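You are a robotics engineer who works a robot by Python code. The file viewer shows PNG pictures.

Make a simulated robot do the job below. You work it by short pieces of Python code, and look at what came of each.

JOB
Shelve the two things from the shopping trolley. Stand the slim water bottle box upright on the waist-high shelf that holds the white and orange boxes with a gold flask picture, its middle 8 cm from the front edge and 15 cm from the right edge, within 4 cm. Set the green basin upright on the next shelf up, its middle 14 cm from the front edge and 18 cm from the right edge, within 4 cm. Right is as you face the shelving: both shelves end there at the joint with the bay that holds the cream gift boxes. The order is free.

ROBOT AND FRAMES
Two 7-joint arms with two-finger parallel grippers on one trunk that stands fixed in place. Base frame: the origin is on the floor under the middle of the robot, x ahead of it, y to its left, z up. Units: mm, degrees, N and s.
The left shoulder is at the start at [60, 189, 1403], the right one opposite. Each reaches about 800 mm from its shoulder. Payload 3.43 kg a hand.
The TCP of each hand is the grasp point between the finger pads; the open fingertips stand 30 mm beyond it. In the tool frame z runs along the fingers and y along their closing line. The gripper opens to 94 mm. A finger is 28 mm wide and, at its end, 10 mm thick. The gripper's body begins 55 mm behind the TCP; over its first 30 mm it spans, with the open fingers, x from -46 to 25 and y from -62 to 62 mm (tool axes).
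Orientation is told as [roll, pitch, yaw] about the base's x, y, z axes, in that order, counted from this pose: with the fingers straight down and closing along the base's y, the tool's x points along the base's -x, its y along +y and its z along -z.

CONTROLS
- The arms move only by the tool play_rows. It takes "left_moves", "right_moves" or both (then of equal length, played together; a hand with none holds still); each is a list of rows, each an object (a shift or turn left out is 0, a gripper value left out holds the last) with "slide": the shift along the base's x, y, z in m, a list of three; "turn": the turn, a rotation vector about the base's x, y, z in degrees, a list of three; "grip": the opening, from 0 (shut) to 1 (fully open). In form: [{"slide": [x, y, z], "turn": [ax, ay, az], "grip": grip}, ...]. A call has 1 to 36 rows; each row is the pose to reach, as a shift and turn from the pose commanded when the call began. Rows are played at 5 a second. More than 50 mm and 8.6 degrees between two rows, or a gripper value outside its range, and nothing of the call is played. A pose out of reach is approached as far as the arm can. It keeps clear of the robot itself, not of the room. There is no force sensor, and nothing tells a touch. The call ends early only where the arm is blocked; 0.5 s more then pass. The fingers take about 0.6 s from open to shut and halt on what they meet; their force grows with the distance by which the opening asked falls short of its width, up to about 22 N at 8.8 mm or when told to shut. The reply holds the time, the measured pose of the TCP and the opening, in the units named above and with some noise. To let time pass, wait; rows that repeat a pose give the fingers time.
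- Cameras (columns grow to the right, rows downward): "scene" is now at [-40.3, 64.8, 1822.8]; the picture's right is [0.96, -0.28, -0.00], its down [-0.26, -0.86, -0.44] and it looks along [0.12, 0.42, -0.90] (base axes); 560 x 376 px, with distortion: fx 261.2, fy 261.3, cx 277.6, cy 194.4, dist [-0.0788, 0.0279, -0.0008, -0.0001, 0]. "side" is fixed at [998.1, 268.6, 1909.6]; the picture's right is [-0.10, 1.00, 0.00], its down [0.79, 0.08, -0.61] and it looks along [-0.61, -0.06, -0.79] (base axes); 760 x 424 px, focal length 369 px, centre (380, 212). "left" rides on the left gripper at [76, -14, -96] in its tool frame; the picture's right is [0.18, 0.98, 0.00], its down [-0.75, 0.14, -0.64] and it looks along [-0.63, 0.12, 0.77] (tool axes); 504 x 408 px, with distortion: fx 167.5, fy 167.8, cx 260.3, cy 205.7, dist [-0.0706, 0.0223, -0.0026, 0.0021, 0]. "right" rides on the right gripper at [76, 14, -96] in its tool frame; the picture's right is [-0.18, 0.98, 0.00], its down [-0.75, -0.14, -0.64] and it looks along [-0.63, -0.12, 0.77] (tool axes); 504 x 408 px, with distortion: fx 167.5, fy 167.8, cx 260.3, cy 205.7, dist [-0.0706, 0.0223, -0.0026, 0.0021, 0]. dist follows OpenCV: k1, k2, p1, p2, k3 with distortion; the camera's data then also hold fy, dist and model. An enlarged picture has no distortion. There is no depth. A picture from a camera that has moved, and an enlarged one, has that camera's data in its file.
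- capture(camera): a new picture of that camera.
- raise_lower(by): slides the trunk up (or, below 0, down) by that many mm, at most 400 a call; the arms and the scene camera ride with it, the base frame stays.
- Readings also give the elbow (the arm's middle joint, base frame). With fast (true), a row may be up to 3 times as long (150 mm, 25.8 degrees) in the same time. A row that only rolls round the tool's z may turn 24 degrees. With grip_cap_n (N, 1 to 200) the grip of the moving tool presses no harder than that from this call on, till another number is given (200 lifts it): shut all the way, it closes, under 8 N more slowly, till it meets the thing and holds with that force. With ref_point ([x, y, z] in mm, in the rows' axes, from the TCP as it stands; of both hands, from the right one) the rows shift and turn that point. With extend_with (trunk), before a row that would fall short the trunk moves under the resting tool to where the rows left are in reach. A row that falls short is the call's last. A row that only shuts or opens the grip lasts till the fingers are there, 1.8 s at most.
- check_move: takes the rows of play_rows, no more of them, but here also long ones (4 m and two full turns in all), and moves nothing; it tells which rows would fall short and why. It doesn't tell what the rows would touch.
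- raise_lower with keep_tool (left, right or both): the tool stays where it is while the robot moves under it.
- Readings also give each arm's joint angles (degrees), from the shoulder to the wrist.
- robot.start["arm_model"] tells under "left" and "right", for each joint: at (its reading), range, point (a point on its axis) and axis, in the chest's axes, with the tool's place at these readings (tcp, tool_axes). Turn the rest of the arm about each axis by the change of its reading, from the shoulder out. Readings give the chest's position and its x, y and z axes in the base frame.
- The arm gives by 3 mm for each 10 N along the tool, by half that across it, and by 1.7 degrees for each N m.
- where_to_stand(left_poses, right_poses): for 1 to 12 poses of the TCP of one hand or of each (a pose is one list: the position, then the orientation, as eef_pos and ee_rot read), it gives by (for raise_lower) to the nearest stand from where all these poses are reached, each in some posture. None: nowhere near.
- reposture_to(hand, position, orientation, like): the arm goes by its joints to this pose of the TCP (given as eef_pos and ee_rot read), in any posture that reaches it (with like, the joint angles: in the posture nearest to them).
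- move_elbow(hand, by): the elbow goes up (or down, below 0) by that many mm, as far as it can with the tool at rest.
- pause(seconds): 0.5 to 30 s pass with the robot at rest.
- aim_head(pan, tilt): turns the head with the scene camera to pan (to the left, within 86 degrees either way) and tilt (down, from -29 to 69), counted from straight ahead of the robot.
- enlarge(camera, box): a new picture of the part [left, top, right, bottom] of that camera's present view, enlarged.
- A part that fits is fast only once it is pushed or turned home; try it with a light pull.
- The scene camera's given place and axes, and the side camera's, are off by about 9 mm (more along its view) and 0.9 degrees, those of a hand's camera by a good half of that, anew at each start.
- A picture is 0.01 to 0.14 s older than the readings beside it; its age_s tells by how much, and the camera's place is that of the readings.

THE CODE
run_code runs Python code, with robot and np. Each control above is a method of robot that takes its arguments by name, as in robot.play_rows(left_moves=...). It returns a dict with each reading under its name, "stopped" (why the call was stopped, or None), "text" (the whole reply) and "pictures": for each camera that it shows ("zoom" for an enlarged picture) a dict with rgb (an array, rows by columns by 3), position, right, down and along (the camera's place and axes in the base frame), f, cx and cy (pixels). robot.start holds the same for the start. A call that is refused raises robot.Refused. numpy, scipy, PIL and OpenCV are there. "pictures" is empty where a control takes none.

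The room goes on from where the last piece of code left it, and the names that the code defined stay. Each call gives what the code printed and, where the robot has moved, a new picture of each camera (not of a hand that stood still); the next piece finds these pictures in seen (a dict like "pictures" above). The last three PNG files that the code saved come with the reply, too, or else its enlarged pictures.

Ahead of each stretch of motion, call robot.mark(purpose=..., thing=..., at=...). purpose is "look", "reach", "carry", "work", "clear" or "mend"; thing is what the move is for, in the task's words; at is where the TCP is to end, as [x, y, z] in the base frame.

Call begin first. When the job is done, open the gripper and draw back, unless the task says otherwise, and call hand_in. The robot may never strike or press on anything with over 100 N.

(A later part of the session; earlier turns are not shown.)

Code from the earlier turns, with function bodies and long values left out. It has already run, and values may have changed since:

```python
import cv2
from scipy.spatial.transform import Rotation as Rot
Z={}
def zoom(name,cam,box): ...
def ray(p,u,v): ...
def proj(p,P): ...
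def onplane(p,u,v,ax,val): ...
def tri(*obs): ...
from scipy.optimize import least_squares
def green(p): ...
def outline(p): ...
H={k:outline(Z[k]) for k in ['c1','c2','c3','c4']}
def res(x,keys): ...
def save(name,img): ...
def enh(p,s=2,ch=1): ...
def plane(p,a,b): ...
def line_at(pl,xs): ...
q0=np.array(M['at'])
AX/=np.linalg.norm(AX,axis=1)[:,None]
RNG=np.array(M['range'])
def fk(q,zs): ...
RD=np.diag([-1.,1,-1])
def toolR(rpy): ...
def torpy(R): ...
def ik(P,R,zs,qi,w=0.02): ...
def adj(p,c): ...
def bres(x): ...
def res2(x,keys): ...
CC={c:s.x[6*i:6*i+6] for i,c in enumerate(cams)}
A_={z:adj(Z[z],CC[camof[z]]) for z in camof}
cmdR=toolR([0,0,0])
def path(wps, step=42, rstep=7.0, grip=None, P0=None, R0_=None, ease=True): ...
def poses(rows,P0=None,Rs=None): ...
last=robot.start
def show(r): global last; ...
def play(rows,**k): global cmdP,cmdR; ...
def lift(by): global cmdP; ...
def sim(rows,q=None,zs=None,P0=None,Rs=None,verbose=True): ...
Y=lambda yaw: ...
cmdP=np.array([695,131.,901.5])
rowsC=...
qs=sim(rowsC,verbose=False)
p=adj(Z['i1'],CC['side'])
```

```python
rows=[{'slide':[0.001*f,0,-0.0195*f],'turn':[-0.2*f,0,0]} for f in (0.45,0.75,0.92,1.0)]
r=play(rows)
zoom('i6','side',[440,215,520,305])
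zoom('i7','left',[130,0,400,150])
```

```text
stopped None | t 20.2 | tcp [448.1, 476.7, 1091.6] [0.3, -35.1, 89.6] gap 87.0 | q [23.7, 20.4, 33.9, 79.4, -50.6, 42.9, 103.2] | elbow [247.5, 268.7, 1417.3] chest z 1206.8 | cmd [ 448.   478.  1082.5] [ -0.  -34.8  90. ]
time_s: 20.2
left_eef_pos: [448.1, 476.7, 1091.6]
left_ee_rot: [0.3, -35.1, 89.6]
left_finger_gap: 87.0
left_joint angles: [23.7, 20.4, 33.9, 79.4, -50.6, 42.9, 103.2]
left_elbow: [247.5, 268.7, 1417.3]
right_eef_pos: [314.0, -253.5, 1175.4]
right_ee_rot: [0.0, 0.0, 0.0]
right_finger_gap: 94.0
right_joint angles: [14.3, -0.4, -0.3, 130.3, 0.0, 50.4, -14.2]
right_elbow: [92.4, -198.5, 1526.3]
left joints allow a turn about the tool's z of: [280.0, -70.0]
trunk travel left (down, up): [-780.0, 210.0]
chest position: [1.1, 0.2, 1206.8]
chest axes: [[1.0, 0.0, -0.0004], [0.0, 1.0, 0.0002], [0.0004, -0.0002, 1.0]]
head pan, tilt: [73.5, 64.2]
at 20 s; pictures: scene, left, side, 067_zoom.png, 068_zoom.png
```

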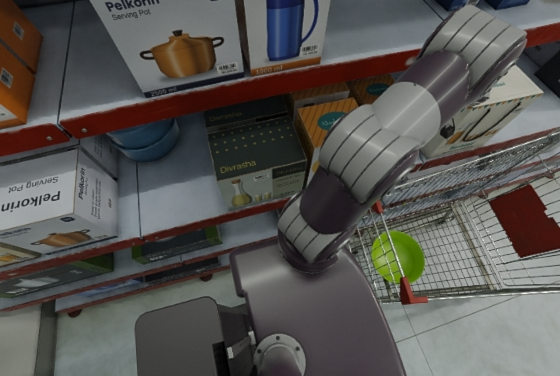

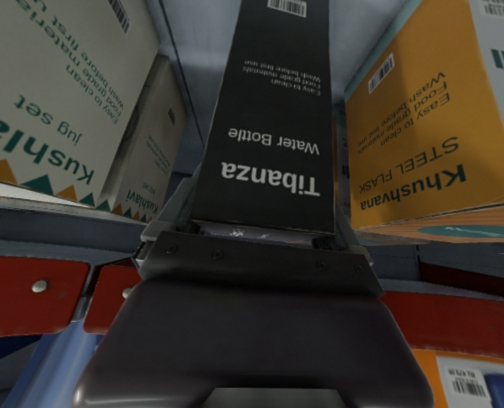

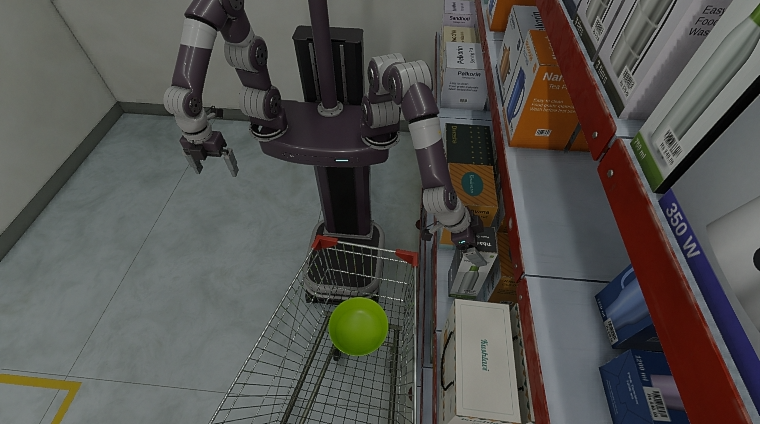

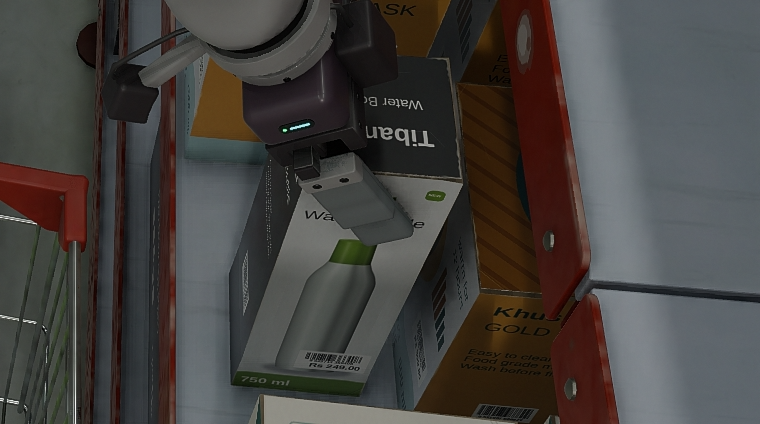

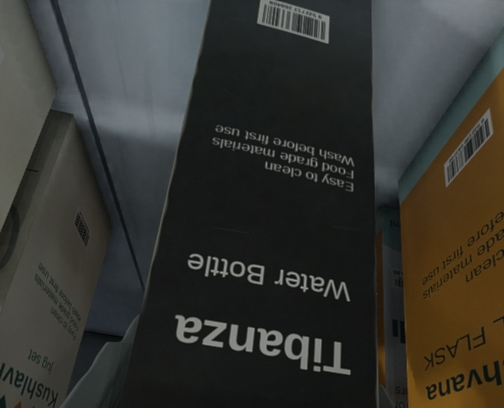

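```python
BC=np.array([496.5,150.7,566.]);WALL=23.
def body(P,R,q,zs,gap=45):
    S=[]
    w=max(50,gap/2+15)
    for x in(-22,22):
        for y in(-w+3,w-3):
            for z in(-58,-85,-112): S.append((P+R@[x,y,z],4))
    for y in(-14,14):
        for z in(-58,-95): S.append((P+R@[-43,y,z],4))
    for y in(-gap/2-6,gap/2+6):
        for x in(-9,9):
            for z in(25,-20): S.append((P+R@[x,y,z],6))
    S+= [(P+R@[0,0,z],38) for z in(-130,-160)]+[(P+R@[82,-14,-103],24)]
    if q is not None:
        pts=fk(q,zs)[2]
        S+=[(pts[5],55),(pts[3],65),(pts[2],65)]+[(pts[4]+(pts[5]-pts[4])*f,44) for f in(0,.25,.5,.75)]+[((pts[2]+pts[3])/2,48),((pts[3]+pts[4])/2,48)]
    else: S.append((P+R@[0,0,-205],55))
    return S
def d_trolley(p):
    x,y,z=p; f=np.clip((z-495)/380,0,1)
    ym=(-22-18*f)-0.25*(x-500); yp=(315+8*f)+0.04*(x-500); xf=323+0.107*y
    dd=[((y-ym)*0.97,880),(yp-y,888),(x-xf,870)]
    return min((d if z<t else np.hypot(d,z-t))-5 for d,t in dd)
def clear(S,fn): return min(fn(p)-r for p,r in S)
def graspR(al,lean,gam,side):
    a=np.radians(al);r=np.array([np.cos(a),np.sin(a),0]);t=np.array([-np.sin(a),np.cos(a),0]);l=np.radians(lean);g=np.radians(gam)
    up0=np.sin(l)*r+np.cos(l)*np.array([0,0,1.]);n=np.cos(l)*r-np.sin(l)*np.array([0,0,1.])
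    z=-(np.cos(g)*up0+np.sin(g)*t);y=side*n
    return np.c_[np.cross(y,z),y,z],r
out=[]
for al in range(-150,100,15):
  for lean in(0,8,15,23):
    for gam in(-15,0,15):
      for side in(1,-1):
        R,r=graspR(al,lean,gam,side);P=BC+r*104+[0,0,-13]
        c0=clear(body(P,R,None,0),d_trolley)
        w=P-205*R[:,2];h=np.hypot(w[0]-60,w[1]-189)
        if c0>8 and h<560: out.append((al,lean,gam,side,round(c0),round(h),torpy(R).round(0)))
for o in out: print(o)
```

```text
(-150, 0, 0, 1, 13, 358, array([  0.,   0., 120.]))
(-135, 0, 0, 1, 22, 380, array([  0.,   0., 135.]))
(-120, 0, 0, 1, 12, 405, array([  0.,   0., 150.]))
(-105, 0, -15, 1, 12, 380, array([  0.,  15., 165.]))
(-105, 0, 0, 1, 12, 432, array([  0.,   0., 165.]))
(-105, 0, 0, -1, 12, 432, array([  0.,   0., -15.]))
(-105, 0, 15, 1, 11, 485, array([  0., -15., 165.]))
(-105, 0, 15, -1, 11, 485, array([  0.,  15., -15.]))
(-90, 0, 0, 1, 11, 459, array([  0.,   0., 180.]))
(-90, 0, 0, -1, 11, 459, array([0., 0., 0.]))
(-90, 0, 15, 1, 15, 510, array([  0., -15., 180.]))
(-90, 0, 15, -1, 15, 510, array([ 0., 15.,  0.]))
(-75, 0, 0, 1, 20, 484, array([   0.,    0., -165.]))
(-75, 0, 15, 1, 28, 530, array([   0.,  -15., -165.]))
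(-75, 0, 15, -1, 17, 530, array([ 0., 15., 15.]))
(-75, 8, 15, 1, 21, 543, array([  -8.,  -15., -163.]))
(-75, 15, 15, 1, 8, 556, array([ -16.,  -14., -161.]))
(-60, 0, 0, 1, 39, 505, array([   0.,    0., -150.]))
(-60, 0, 15, 1, 50, 544, array([   0.,  -15., -150.]))
(-60, 0, 15, -1, 25, 544, array([ 0., 15., 30.]))
(-60, 8, 0, 1, 23, 526, array([  -8.,    0., -150.]))
(-45, 0, -15, 1, 19, 496, array([   0.,   15., -135.]))
(-45, 0, 0, 1, 65, 522, array([   0.,    0., -135.]))
(-45, 0, 0, -1, 14, 522, array([ 0.,  0., 45.]))
(-45, 0, 15, 1, 76, 553, array([  -0.,  -15., -135.]))
(-45, 0, 15, -1, 40, 553, array([ 0., 15., 45.]))
(-45, 8, 0, 1, 50, 546, array([  -8.,    0., -135.]))
(-30, 0, -15, 1, 39, 518, array([   0.,   15., -120.]))
(-30, 0, -15, -1, 10, 518, array([  0., -15.,  60.]))
(-30, 0, 0, 1, 89, 534, array([   0.,    0., -120.]))
(-30, 0, 0, -1, 34, 534, array([ 0.,  0., 60.]))
(-30, 0, 15, 1, 97, 555, array([   0.,  -15., -120.]))
(-30, 0, 15, -1, 63, 555, array([ 0., 15., 60.]))
(-30, 8, -15, 1, 31, 545, array([  -8.,   15., -122.]))
(-15, 0, -15, 1, 64, 536, array([   0.,   15., -105.]))
(-15, 0, -15, -1, 36, 536, array([  0., -15.,  75.]))
(-15, 0, 0, 1, 87, 541, array([   0.,    0., -105.]))
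(-15, 0, 0, -1, 61, 541, array([ 0.,  0., 75.]))
(-15, 0, 15, 1, 64, 551, array([   0.,  -15., -105.]))
(-15, 0, 15, -1, 90, 551, array([ 0., 15., 75.]))
(0, 0, -15, 1, 90, 548, array([  0.,  15., -90.]))
(0, 0, -15, -1, 70, 548, array([  0., -15.,  90.]))
(0, 0, 0, 1, 60, 542, array([  0.,   0., -90.]))
(0, 0, 0, -1, 94, 542, array([ 0.,  0., 90.]))
(0, 0, 15, 1, 36, 541, array([  0., -15., -90.]))
(0, 0, 15, -1, 61, 541, array([ 0., 15., 90.]))
(15, 0, -15, 1, 68, 554, array([  0.,  15., -75.]))
(15, 0, -15, -1, 106, 554, array([ -0., -15., 105.]))
(15, 0, 0, 1, 39, 537, array([  0.,   0., -75.]))
(15, 0, 0, -1, 87, 537, array([  0.,   0., 105.]))
(15, 0, 15, 1, 15, 525, array([  0., -15., -75.]))
(15, 0, 15, -1, 35, 525, array([  0.,  15., 105.]))
(15, 8, 15, 1, 12, 552, array([ -8., -15., -73.]))
(15, 8, 15, -1, 29, 552, array([  8.,  15., 107.]))
(30, 0, -15, 1, 50, 554, array([  0.,  15., -60.]))
(30, 0, -15, -1, 79, 554, array([  0., -15., 120.]))
(30, 0, 0, 1, 24, 527, array([  0.,   0., -60.]))
(30, 0, 0, -1, 61, 527, array([  0.,   0., 120.]))
(30, 0, 15, -1, 14, 504, array([  0.,  15., 120.]))
(30, 8, 0, 1, 17, 552, array([ -8.,   0., -60.]))
(30, 8, 0, -1, 48, 552, array([  8.,   0., 120.]))
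(45, 0, -15, 1, 39, 548, array([ -0.,  15., -45.]))
(45, 0, -15, -1, 51, 548, array([  0., -15., 135.]))
(45, 0, 0, 1, 17, 511, array([  0.,   0., -45.]))
(45, 0, 0, -1, 39, 511, array([  0.,   0., 135.]))
(45, 8, 0, -1, 20, 533, array([  8.,   0., 135.]))
(60, 0, -15, 1, 27, 535, array([  0.,  15., -30.]))
(60, 0, -15, -1, 27, 535, array([  0., -15., 150.]))
(60, 0, 0, 1, 18, 491, array([  0.,   0., -30.]))
(60, 0, 0, -1, 18, 491, array([  0.,   0., 150.]))
(60, 8, -15, 1, 20, 550, array([ -8.,  15., -32.]))
(60, 8, -15, -1, 20, 550, array([  8., -15., 148.]))
(75, 0, -15, 1, 12, 517, array([ -0.,  15., -15.]))
(75, 0, -15, -1, 12, 517, array([  0., -15., 165.]))
at 20 s; pictures: none, as the robot has not moved
```

```python
def ik3(P,R,zs,j3,qi):
    def f(q):
        p,r,_=fk(q,zs)
        return np.r_[p-P,Rot.from_matrix(r@R.T).as_rotvec()*300,0.05*(q[2]-j3)]
    s=least_squares(f,np.clip(qi,RNG[:,0]+1.01,RNG[:,1]-1.01),bounds=(RNG[:,0]+1,RNG[:,1]-1))
    return s.x,np.linalg.norm(s.fun[:6])
for al,lean,gam,side,off,gap in[(-90,0,0,-1,0,45),(-90,0,0,-1,18,70),(-90,5,0,-1,30,94),(-80,0,0,-1,18,70),(-90,0,8,-1,18,70),(-40,0,0,-1,0,45),(-45,0,0,-1,18,70),(50,0,0,-1,0,45),(55,0,0,-1,10,55),(60,0,0,-1,18,70),(70,0,0,-1,18,70),(60,5,0,-1,18,70)]:
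    R,r=graspR(al,lean,gam,side);P=BC+r*(104-off)+[0,0,-13];y=torpy(R)[2]
    s=''
    for zs in(920,960,1000,1040):
        q,e=ik3(P,R,zs,15,np.array([0,80,15,50,0,35,y]))
        S=body(P,R,q,zs,gap)
        s+=f' | {zs}: e{e:.0f} arm {clear(S[-9:],d_trolley):.0f} J6 {q[5]:.0f} J4 {q[3]:.0f}'
    print(al,lean,gam,off,'hand',round(clear(S[:-9],d_trolley)),s)
```

```text
-90 0 0 0 hand 11  | 920: e0 arm 18 J6 27 J4 74 | 960: e0 arm 18 J6 26 J4 68 | 1000: e0 arm 18 J6 25 J4 61 | 1040: e0 arm 18 J6 27 J4 52
-90 0 0 18 hand 28  | 920: e0 arm 35 J6 26 J4 75 | 960: e0 arm 35 J6 24 J4 70 | 1000: e0 arm 35 J6 24 J4 63 | 1040: e0 arm 35 J6 25 J4 54
-90 5 0 30 hand 22  | 920: e0 arm 30 J6 28 J4 75 | 960: e0 arm 30 J6 27 J4 69 | 1000: e0 arm 30 J6 26 J4 62 | 1040: e0 arm 30 J6 27 J4 53
-80 0 0 18 hand 20  | 920: e0 arm 40 J6 29 J4 71 | 960: e0 arm 40 J6 28 J4 65 | 1000: e0 arm 40 J6 28 J4 58 | 1040: e0 arm 39 J6 29 J4 48
-90 0 8 18 hand 31  | 920: e0 arm 30 J6 40 J4 65 | 960: e0 arm 33 J6 39 J4 59 | 1000: e0 arm 32 J6 39 J4 51 | 1040: e0 arm 23 J6 42 J4 40
-40 0 0 0 hand 20  | 920: e0 arm -7 J6 45 J4 45 | 960: e0 arm -10 J6 45 J4 37 | 1000: e0 arm -32 J6 50 J4 21 | 1040: e3 arm -51 J6 54 J4 19
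-45 0 0 18 hand 23  | 920: e0 arm 12 J6 39 J4 55 | 960: e0 arm 14 J6 38 J4 48 | 1000: e0 arm 7 J6 40 J4 38 | 1040: e0 arm -19 J6 46 J4 20
50 0 0 0 hand 31  | 920: e0 arm 13 J6 38 J4 56 | 960: e0 arm 14 J6 38 J4 49 | 1000: e0 arm 8 J6 39 J4 39 | 1040: e0 arm -14 J6 45 J4 23
55 0 0 10 hand 32  | 920: e0 arm 23 J6 35 J4 61 | 960: e0 arm 26 J6 34 J4 55 | 1000: e0 arm 23 J6 35 J4 47 | 1040: e0 arm 11 J6 38 J4 34
60 0 0 18 hand 33  | 920: e0 arm 31 J6 32 J4 66 | 960: e0 arm 35 J6 31 J4 60 | 1000: e0 arm 34 J6 31 J4 52 | 1040: e0 arm 26 J6 34 J4 41
70 0 0 18 hand 26  | 920: e0 arm 30 J6 29 J4 70 | 960: e0 arm 30 J6 28 J4 65 | 1000: e0 arm 30 J6 28 J4 58 | 1040: e0 arm 30 J6 29 J4 48
60 5 0 18 hand 26  | 920: e0 arm 22 J6 38 J4 62 | 960: e0 arm 22 J6 37 J4 55 | 1000: e0 arm 22 J6 38 J4 47 | 1040: e0 arm 11 J6 41 J4 34
at 20 s; pictures: none, as the robot has not moved
```

```python
robot.mark(purpose='clear',thing='water bottle box',at=[448,425,1168])
rows=[{'slide':[0,0,0.006],'turn':[0,0,0],'grip':1.0},{'slide':[0,0,0.008],'turn':[0,0,0],'grip':1.0},{'slide':[0,0,0.008],'turn':[0,0,0],'grip':1.0}]
Pb=cmdP+[0,0,8]
back=path([([448,425,1168],cmdR)],step=36,P0=Pb,grip=1.0)
for b in back: b['slide'][2]+=0.008
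r=play(rows+back)
zoom('j1','side',[440,215,520,305])
zoom('j2','left',[100,0,420,260])
```

```text
stopped None | t 22.6 | tcp [447.2, 425.0, 1168.0] [0.4, -34.7, 89.8] gap 93.9 | q [17.0, 11.5, 29.2, 83.4, -42.8, 53.4, 98.4] | elbow [214.2, 234.9, 1463.6] chest z 1207.6 | cmd [ 448.  425. 1168.] [ -0.  -34.8  90. ]
at 23 s; pictures: scene, left, side, 071_zoom.png, 072_zoom.png
```

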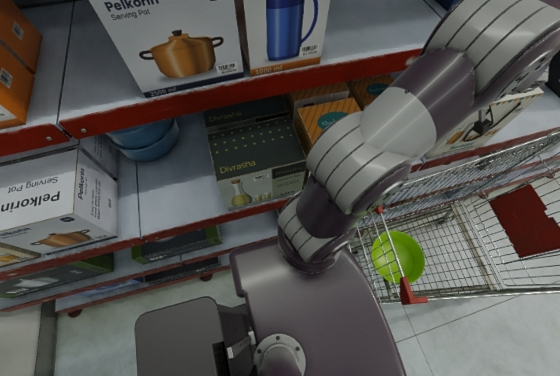

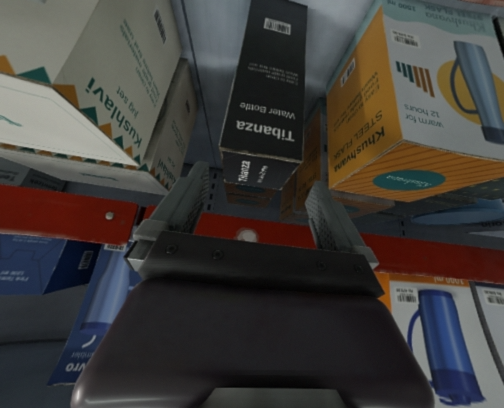

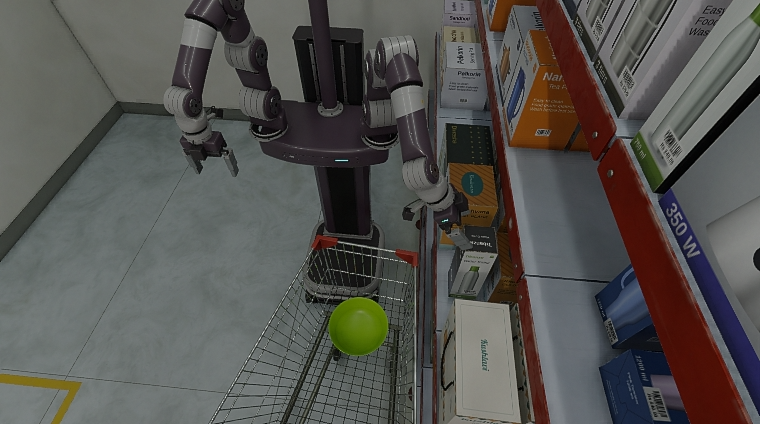

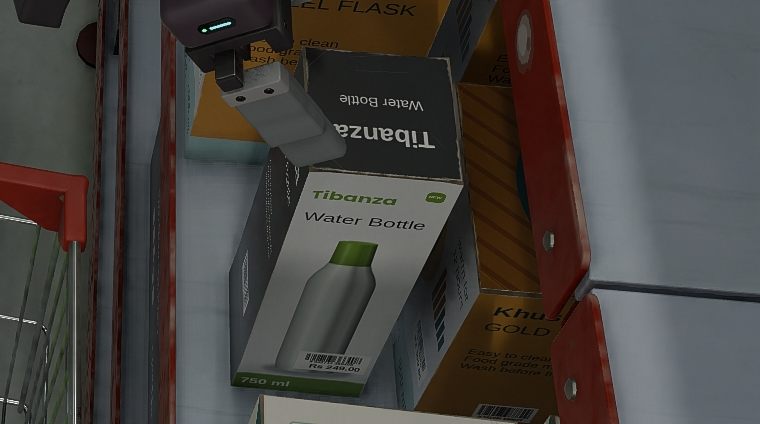

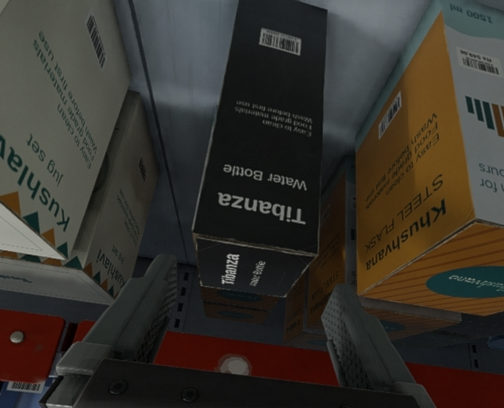

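```python
p=adj(Z['j1'],CC['side'])
c=[onplane(p,*uv,2,850) for uv in[(231,386),(360,396),(229,270)]];print(c,'middle',(c[1]+c[2])/2,'front edge',onplane(p,176,330,2,850),onplane(p,163,330,2,850))
print('upper rivet right',tri((adj(Z['a5'],CC['side']),184,354),(Z['i4'],89,205)),'left',tri((adj(Z['a5'],CC['side']),158,176),(Z['i4'],311,224)))
Rg=toolR([3,0,0])
rows=path([([470,290,1120],toolR([1,-22,58])),([495,110,975],toolR([2,-5,13])),([497,63,890],Rg)],grip=lambda f:1-0.255*min(1,max(0,(f-0.3)/0.5)))
print(len(rows),robot.check_move(left_moves=rows)['text']);qs=sim(rows,verbose=False);print(np.max(qs,0),np.min(qs,0))
print([round(clear(body(P,R,q,1207,70),d_trolley)) for (P,R),q in zip(poses(rows),qs)])
```

```text
[array([488.425, 439.891, 850.   ]), array([487.532, 523.638, 850.   ]), array([402.726, 440.392, 850.   ])] middle [445.129 482.015 850.   ] front edge [451.433 404.111 850.   ] [452.255 395.448 850.   ]
upper rivet right (array([ 630.9,  540.7, 1176. ]), [1.1, 1.1]) left (array([ 556.1,  539.9, 1176.6]), [0.4, 0.4])
16 every row is in reach
[15.878 50.728 31.123 93.27  -5.247 51.237 96.446] [-17.291   7.761  27.923  69.42  -41.739  31.627  21.719]
[256, 239, 224, 212, 201, 189, 178, 169, 162, 158, 158, 135, 98, 66, 53, 47]
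at 23 s; pictures: scene, side
```

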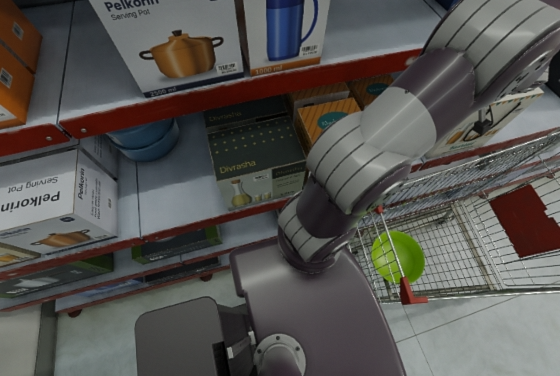

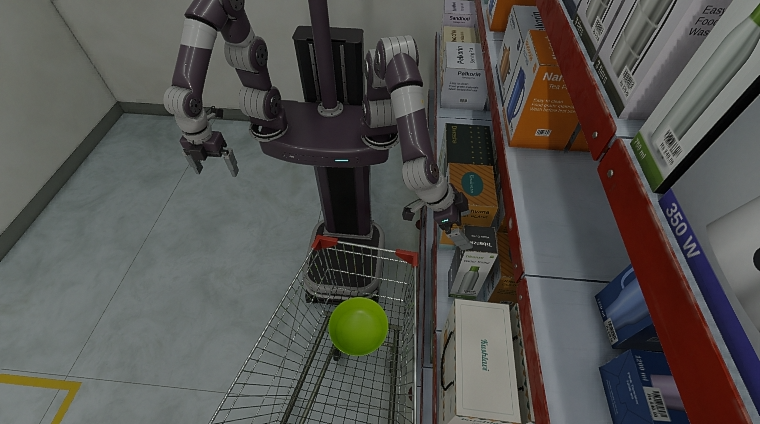

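```python
robot.mark(purpose='reach',thing='green basin',at=[497,63,555])
r=play(rows)
if not r['stopped']: r=lift(-200)
zoom('k1','side',[290,250,430,380])
zoom('k2','left',[150,0,420,240])
```

```text
stopped None | t 26.9 | tcp [496.6, 62.9, 891.1] [3.2, 0.1, 0.1] gap 70.1 | q [-17.4, 50.0, 28.3, 69.7, -5.4, 33.1, 22.1] | elbow [331.5, 103.7, 1308.2] chest z 1207.2 | cmd [497.  63. 890.] [ 3. -0.  0.]
stopped None | t 30.0 | tcp [496.3, 62.1, 690.6] [3.2, 0.1, 0.1] gap 70.1 | q [-17.5, 51.3, 25.6, 71.7, -5.5, 32.4, 22.3] | elbow [335.0, 102.8, 1111.8] chest z 1008.9 | cmd [497.  63. 690.] [ 3. -0.  0.]
at 30 s; pictures: scene, right, left, side, 078_zoom.png, 079_zoom.png
```

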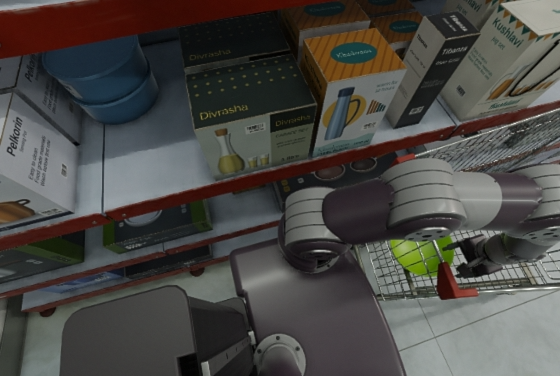

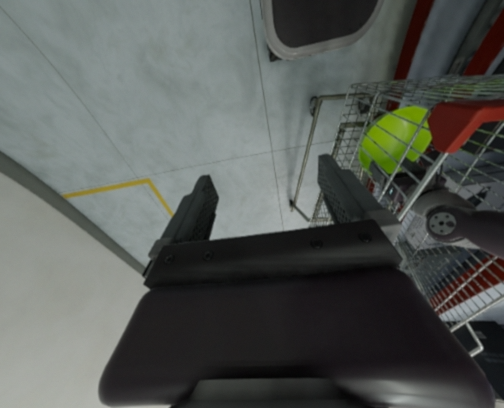

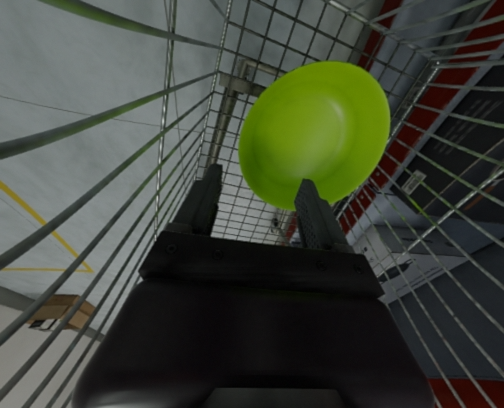

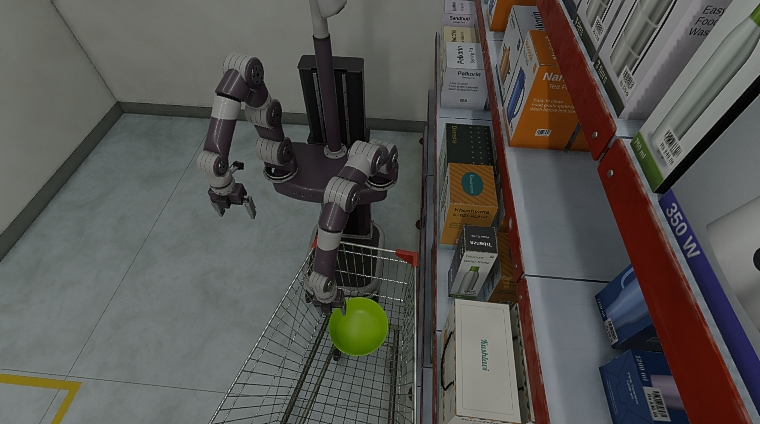

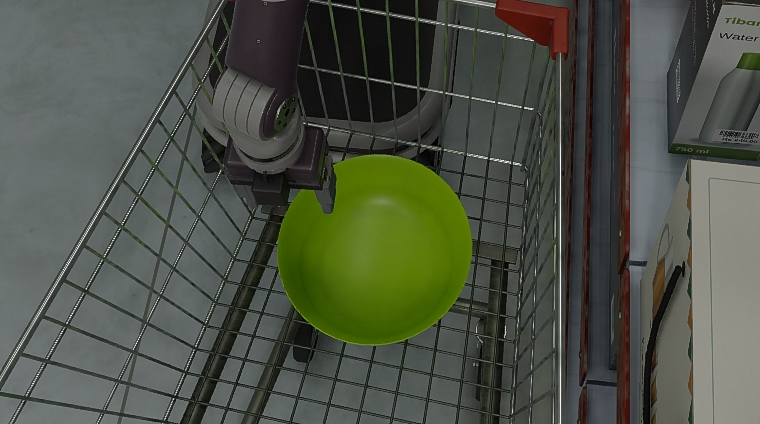

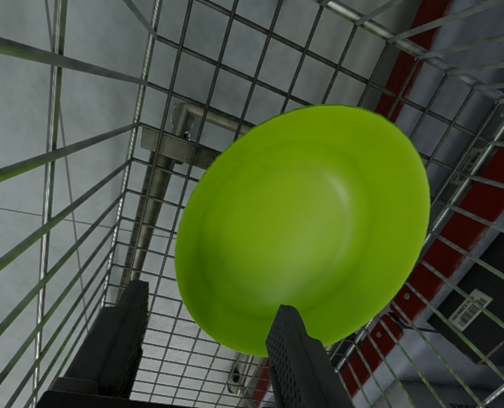

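```python
def outline2(p):
    m=green(p); cs,_=cv2.findContours(m,cv2.RETR_EXTERNAL,cv2.CHAIN_APPROX_NONE)
    c=max(cs,key=cv2.contourArea); return cv2.convexHull(c)[:,0]
for k in('k1','k2'): H[k]=outline2(Z[k])
A_['k1']=adj(Z['k1'],CC['side']);A_['k2']=Z['k2']
s=least_squares(res2,[500,150,570,110],args=(['k1','k2'],),loss='soft_l1');print('side+hand',s.x,np.median(abs(s.fun)))
s=least_squares(lambda x:res2(np.r_[x,111.],['k2']),[500,150,570],loss='soft_l1');print('hand r=111',s.x,np.median(abs(s.fun)))
c=s.x
save('e1.png',enh(Z['k2'],2))
P=np.array(last['left_eef_pos']);R=toolR(last['left_ee_rot'])
for y in(-35,35): print('tip',proj(Z['k2'],P+R@[8,y,30]))
```

```text
side+hand [499.307 149.722 561.223 108.596] 2.6708793409466267
hand r=111 [505.153 153.373 552.326] 0.3148482865066029
tip [141.698 285.159]
tip [274.944 307.43 ]
at 30 s; pictures: e1.png
```

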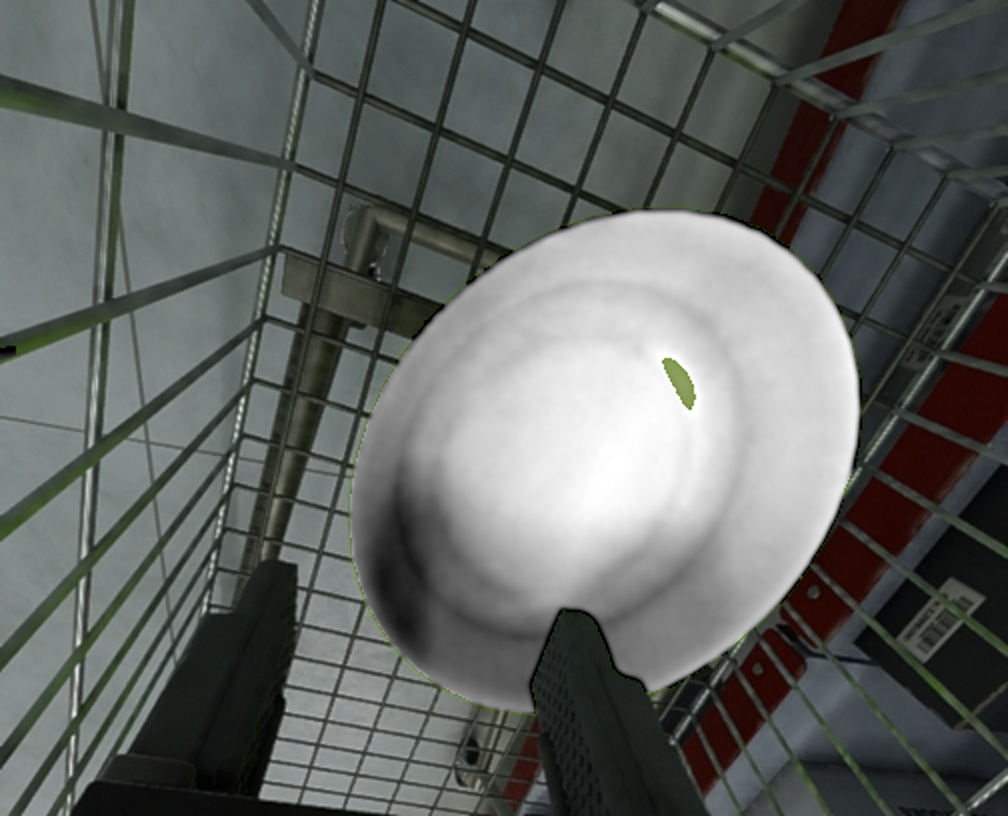

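```python
for nm,pts in {'wall foot':[(600,280),(530,292),(450,365),(400,480),(420,575),(480,622),(520,635),(650,600),(720,510),(742,420),(720,330),(670,290)],'flat':[(440,480),(470,400),(560,340),(640,345),(690,450),(640,545),(560,600),(470,560)]}.items():
    s2=least_squares(lambda x:[np.hypot(*(onplane(Z['k2'],u/2,v/2,2,x[0])[:2]-c[:2]))-x[1] for u,v in pts],[520,90]);print(nm,s2.x,'depth',c[2]-s2.x[0],'slope',np.degrees(np.arctan2(110-s2.x[1],c[2]-s2.x[0])),np.abs(s2.fun).max())
G=np.array([499,63,551.])
rows=path([(G,Rg)],step=34)
print(len(rows),robot.check_move(left_moves=rows)['text']);qs=sim(rows,verbose=False);print(qs[-1])
print([round(clear(body(P,R,q,1009,70),d_trolley)) for (P,R),q in zip(poses(rows),qs)])
```

```text
wall foot [502.727  88.905] depth 49.599507176581824 slope 23.039904129389686 2.3263332323714394
flat [491.125  66.994] depth 61.20150087554214 slope 35.095268803818364 4.343311116957381
6 every row is in reach
[-17.222  77.975  22.088  52.815  -6.05   28.175  22.581]
[27, 26, 24, 23, 22, 22]
at 30 s; pictures: scene, side
```

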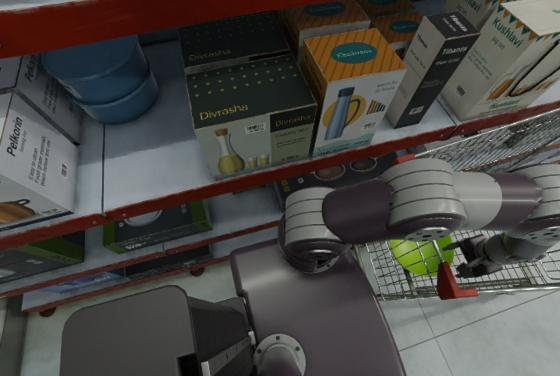

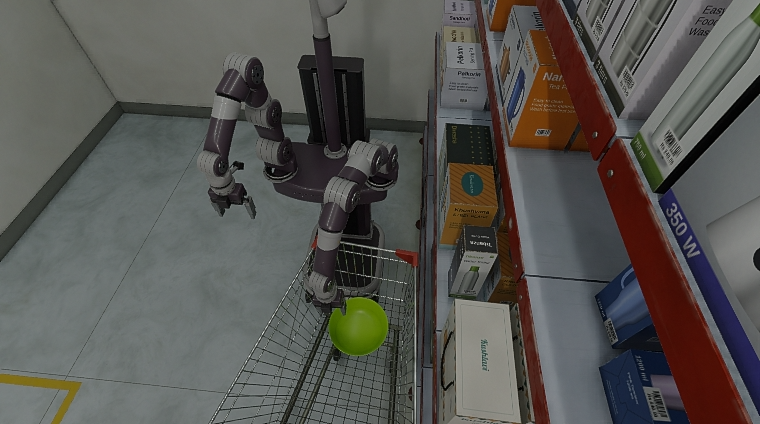

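```python
rows+= [dict(rows[-1],grip=g) for g in (0.5,0.25,0.0)]
r=play(rows)
zoom('m1','side',[300,270,420,380])
zoom('m2','left',[150,0,504,300])
```

```text
stopped None | t 32.6 | tcp [497.7, 62.6, 553.0] [3.9, -0.1, -0.1] gap 16.3 | q [-17.6, 76.9, 22.9, 53.2, -7.6, 28.3, 24.3] | elbow [351.7, 97.5, 986.4] chest z 1008.9 | cmd [499.  63. 551.] [ 3. -0.  0.]
at 33 s; pictures: scene, left, side, 084_zoom.png, 085_zoom.png
```

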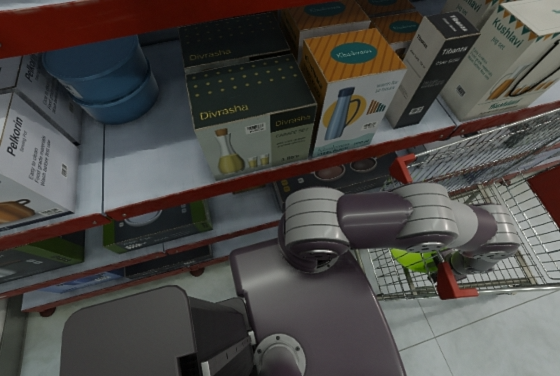

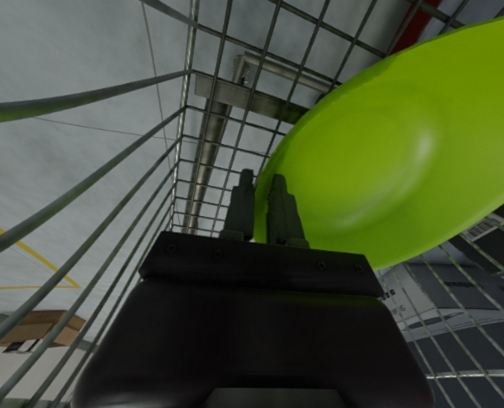

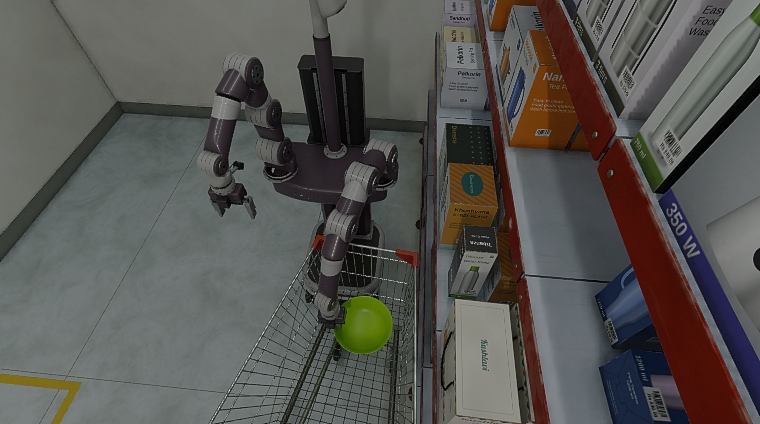

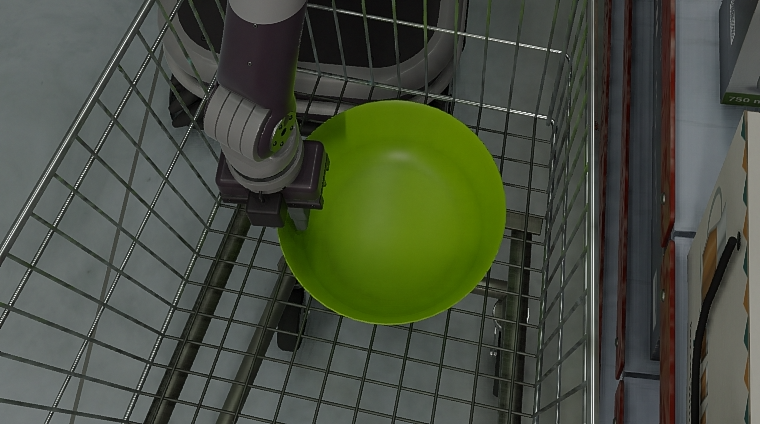

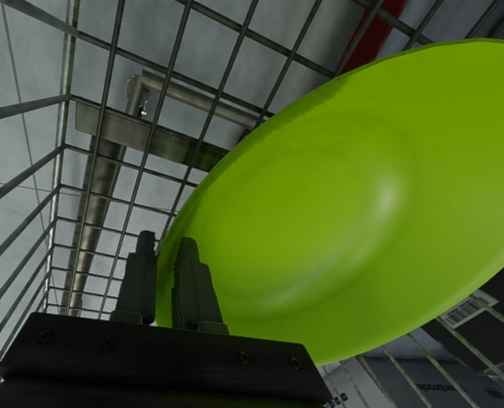

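```python
robot.mark(purpose='carry',thing='green basin',at=[414,578,1268])
r=lift(90)
zoom('m3','side',[300,270,420,380])
zoom('m4','left',[150,0,504,300])
```

```text
stopped None | t 34.2 | tcp [498.8, 62.2, 641.3] [2.9, -0.1, 0.0] gap 7.0 | q [-17.3, 76.8, 22.8, 53.9, -5.9, 27.3, 22.5] | elbow [355.4, 96.8, 1074.7] chest z 1096.9 | cmd [499.  63. 641.] [ 3. -0.  0.]
at 34 s; pictures: scene, right, left, side, 088_zoom.png, 089_zoom.png
```

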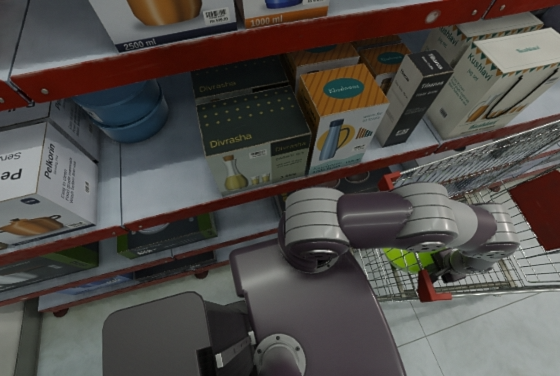

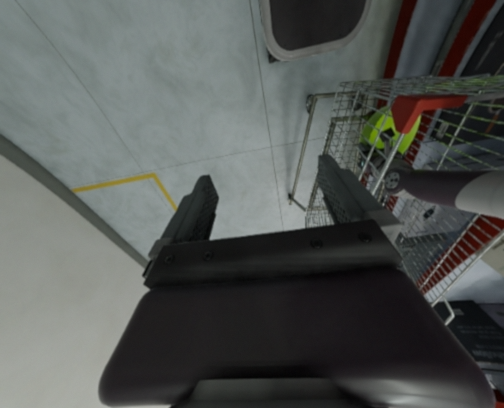

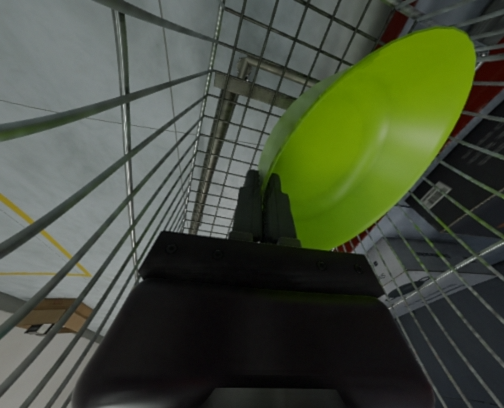

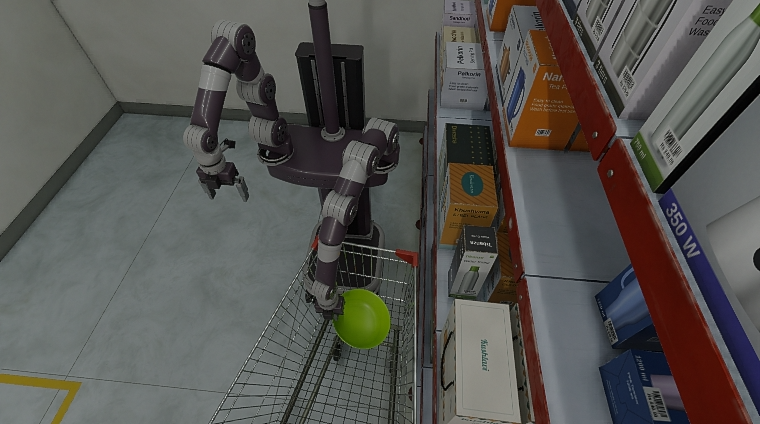

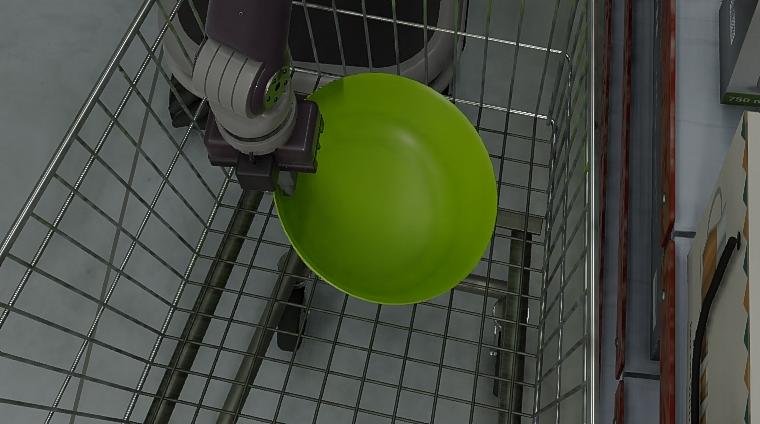

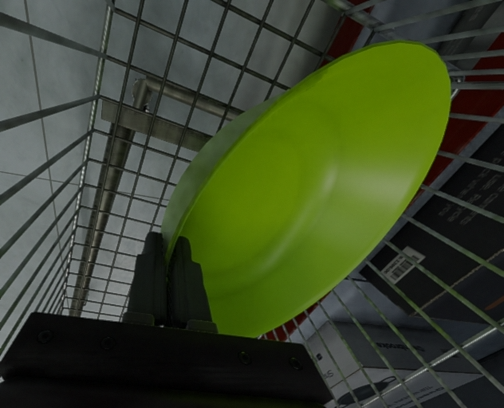

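```python
def nrm(a,b): return Rot.from_euler('xy',[a,b],degrees=True).apply([0,0,1.])
def rimres(x,sets,r=111.):
    n=nrm(x[3],x[4]);out=[]
    for p,pts in sets:
        for u,v in pts:
            o,d=ray(p,u,v);Q=o+d*((x[:3]-o)@n)/(d@n);out.append(np.linalg.norm(Q-x[:3])-r)
    return np.array(out)
hm=outline2(Z['m4']);hm=np.array([q for q in hm if q[0]>330 or q[1]>300 and q[0]>262])
hand=np.vstack([hm,[(280,96),(240,136),(205,186),(182,228)]])
sd=outline2(Z['m3']);sd=np.array([q for q in sd if q[0]>330])
def handadj(p,P,R):
    q=dict(p);q['position']=p['position']+R@(RD@np.array([-5,-2,8.]));return q
P=np.array(last['left_eef_pos']);R=toolR(last['left_ee_rot'])
for nm,sets in {'hand':[(Z['m4'],hand)],'handadj':[(handadj(Z['m4'],P,R),hand)],'both':[(handadj(Z['m4'],P,R),hand),(adj(Z['m3'],CC['side']),sd)]}.items():
    s=least_squares(rimres,[499,165,610,-22,0],args=(sets,),loss='soft_l1');print(nm,s.x,np.median(abs(s.fun)),'in tool',R.T@(s.x[:3]-P))
    img=Z['m4']['rgb'].copy()
n=nrm(*s.x[3:]);e1=np.cross(n,[0,1,0]);e1/=np.linalg.norm(e1);e2=np.cross(n,e1)
ims=[]
for p in(sets[0][0],sets[1][0]):
    img=p['rgb'].copy()
    for a in np.radians(np.arange(0,360,4)):
        u,v=proj(p,s.x[:3]+111*(np.cos(a)*e1+np.sin(a)*e2));cv2.circle(img,(int(u),int(v)),1,(255,0,255),-1)
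    ims.append(img[:408])
save('f1.png',np.hstack(ims))
```

```text
hand [495.276 168.581 602.068 -19.514  -1.786] 0.34431989035763877 in tool [  3.593 104.26   44.558]
handadj [490.262 166.179 609.948 -19.514  -1.786] 0.34431479400312526 in tool [  8.593 102.26   36.558]
both [486.521 164.603 613.493 -21.044  -2.036] 1.5528597824486639 in tool [ 12.328 100.866  32.931]
at 34 s; pictures: f1.png
```

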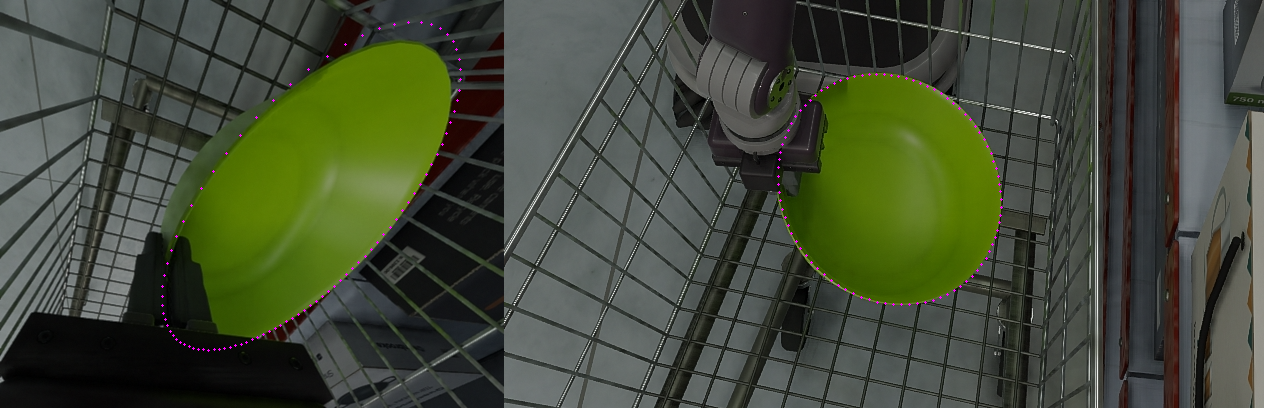

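```python
s0=least_squares(rimres,[505,153,552,0,0],args=([(Z['k2'],H['k2'])],),loss='soft_l1');print('resting tilt seen by hand cam',s0.x)
sH=least_squares(rimres,[499,165,610,-22,0],args=([(Z['m4'],hand)],),loss='soft_l1')
nT=R.T@nrm(*sH.x[3:]);cT=R.T@(sH.x[:3]-P)
sl=least_squares(lambda a:(toolR([a[0],a[1],0])@nT)[:2],[22,0]);print('level rpy',sl.x)
RL=toolR([*sl.x,0]);print('centre offset',RL@cT)
def d_top(p): # top shelf (front y 538, underside z 1542) and upper shelf
    return np.hypot(max(538-p[1],0),max(1542-p[2],0,p[2]-2000))
def wristpts(q,zs):
    p,Rr,pts=fk(q,zs); Rj=np.eye(3)
    for i in range(5): Rj=Rj@Rot.from_rotvec(AX[i]*np.radians(q[i]-q0[i])).as_matrix()
    a=Rj@AX[5];u=np.cross(a,[0,0,1]);u/=np.linalg.norm(u);v=np.cross(a,u)
    return [(pts[5]+a*h+42*(np.cos(t)*u+np.sin(t)*v),0) for h in(-45,0,45) for t in np.linspace(0,6.28,16)]
def wpsB(): return [([492,85,1060],toolR([12,1,0])),([460,185,1250],RL),([428,320,1308],RL),([422,480,1302],RL),([422,573,1293],RL)]
for by in(200,270):
    P0=cmdP+[0,0,by];zs=1097+by
    rw=path(wpsB(),P0=P0);qs=sim(rw,zs=zs,P0=P0,verbose=False)
    print(by,len(rw),np.max(qs,0),np.min(qs,0),qs[-1])
    print([round(clear(wristpts(q,zs)+body(Pp,Rr,q,zs,10)[-8:],d_top)) for (Pp,Rr),q in zip(poses(rw,P0),qs)])
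    print([round(clear(body(Pp,Rr,q,zs,10),d_trolley)) for (Pp,Rr),q in zip(poses(rw,P0),qs)])
```

```text
resting tilt seen by hand cam [505.249 153.003 551.343   0.92   -0.174]
level rpy [22.422  1.589]
centre offset [ -3.631 113.374  -1.322]
200 22 [ 40.103  72.904  24.866 115.962  -7.466  54.     30.582] [-18.517  20.416 -12.301  56.499 -27.044  28.823 -29.84 ] [ 40.103  39.351 -12.299  85.265 -22.05   54.    -29.84 ]
[377, 367, 359, 351, 344, 337, 331, 327, 335, 325, 316, 301, 288, 275, 240, 203, 162, 121, 82, 46, 27, 22]
[51, 80, 92, 118, 151, 187, 226, 266, 303, 331, 349, 360, 370, 379, 381, 384, 389, 398, 395, 391, 387, 386]
270 21 [ 39.817  73.171  25.313 103.064  -8.406  54.     34.259] [-18.532  16.607   4.061  56.21  -29.479  29.205 -25.626] [ 39.817  37.458   4.061  78.921 -24.378  48.599 -25.626]
[351, 345, 339, 332, 327, 321, 315, 309, 303, 298, 292, 286, 267, 230, 194, 157, 117, 78, 41, 20, 14]
[83, 104, 135, 170, 207, 246, 284, 314, 339, 353, 364, 373, 380, 382, 384, 390, 397, 395, 391, 387, 386]
at 34 s; pictures: none, as the robot has not moved
```

```python
r=lift(290)
RL=toolR([22.6,1.5,0])
rowsB=path([([490,90,1075],toolR([13,1,0])),([460,190,1255],RL),([428,320,1308],RL),([422,470,1303],RL),([421,571,1292],RL)])
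print(len(rowsB),robot.check_move(left_moves=rowsB)['text']);qs=sim(rowsB,verbose=False);print(np.max(qs,0),np.min(qs,0))
zoom('m5','left',[150,0,504,300])
hm=outline2(Z['m5']);hm=np.array([q for q in hm if q[0]>330 or q[1]>300 and q[0]>262])
P=np.array(last['left_eef_pos']);R=toolR(last['left_ee_rot'])
s=least_squares(rimres,[499,165,900,-20,0],args=([(Z['m5'],np.vstack([hm,[(280,96),(240,136),(205,186),(182,228)]]))],),loss='soft_l1');print(s.x,R.T@(s.x[:3]-P),np.median(abs(s.fun)))
```

```text
stopped None | t 38.2 | tcp [499.3, 61.4, 930.7] [2.9, -0.1, -0.1] gap 7.0 | q [-17.3, 76.6, 22.8, 54.1, -6.0, 27.2, 22.6] | elbow [346.4, 99.5, 1362.5] chest z 1387.2 | cmd [499.  63. 931.] [ 3. -0.  0.]
20 every row is in reach
[39.677 73.075 25.781 97.8   -8.985 52.631 35.434] [-18.506  13.04   13.393  56.354 -30.685  29.266 -23.777]
[493.682 169.174 891.552 -19.37   -1.731] [  5.875 105.646  44.54 ] 0.3428602304753525
at 38 s; pictures: scene, right, left, side, 093_zoom.png
```

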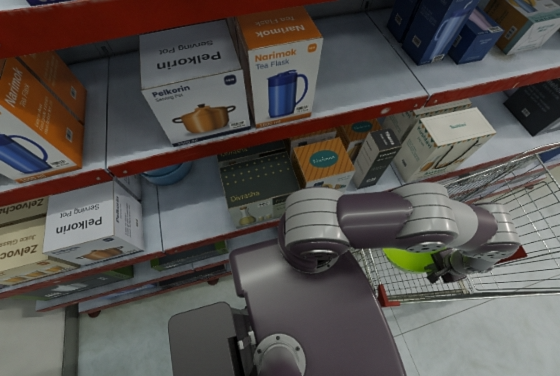

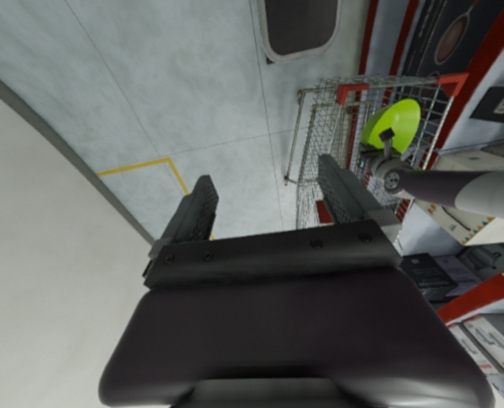

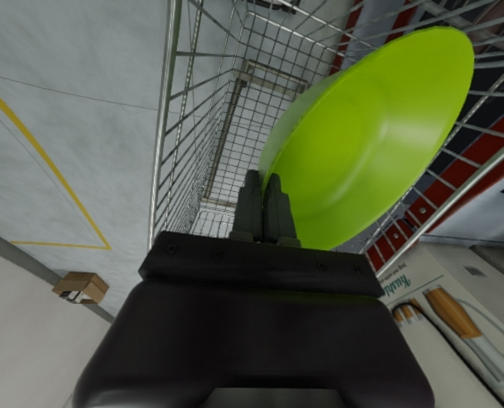

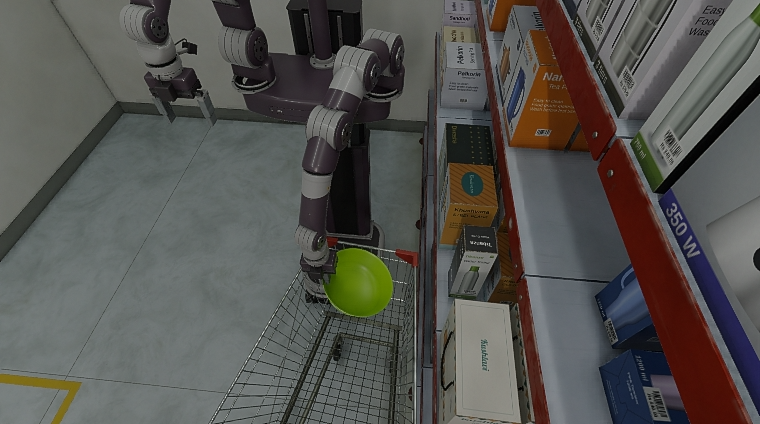

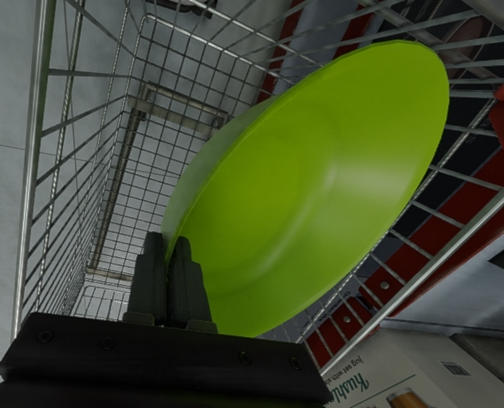

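```python
zoom('n1','scene',[290,0,480,135])
zoom('n2','scene',[385,65,470,130])
zoom('n3','scene',[330,110,470,210])
```

```text
at 38 s; pictures: 095_zoom.png, 096_zoom.png, 097_zoom.png
```

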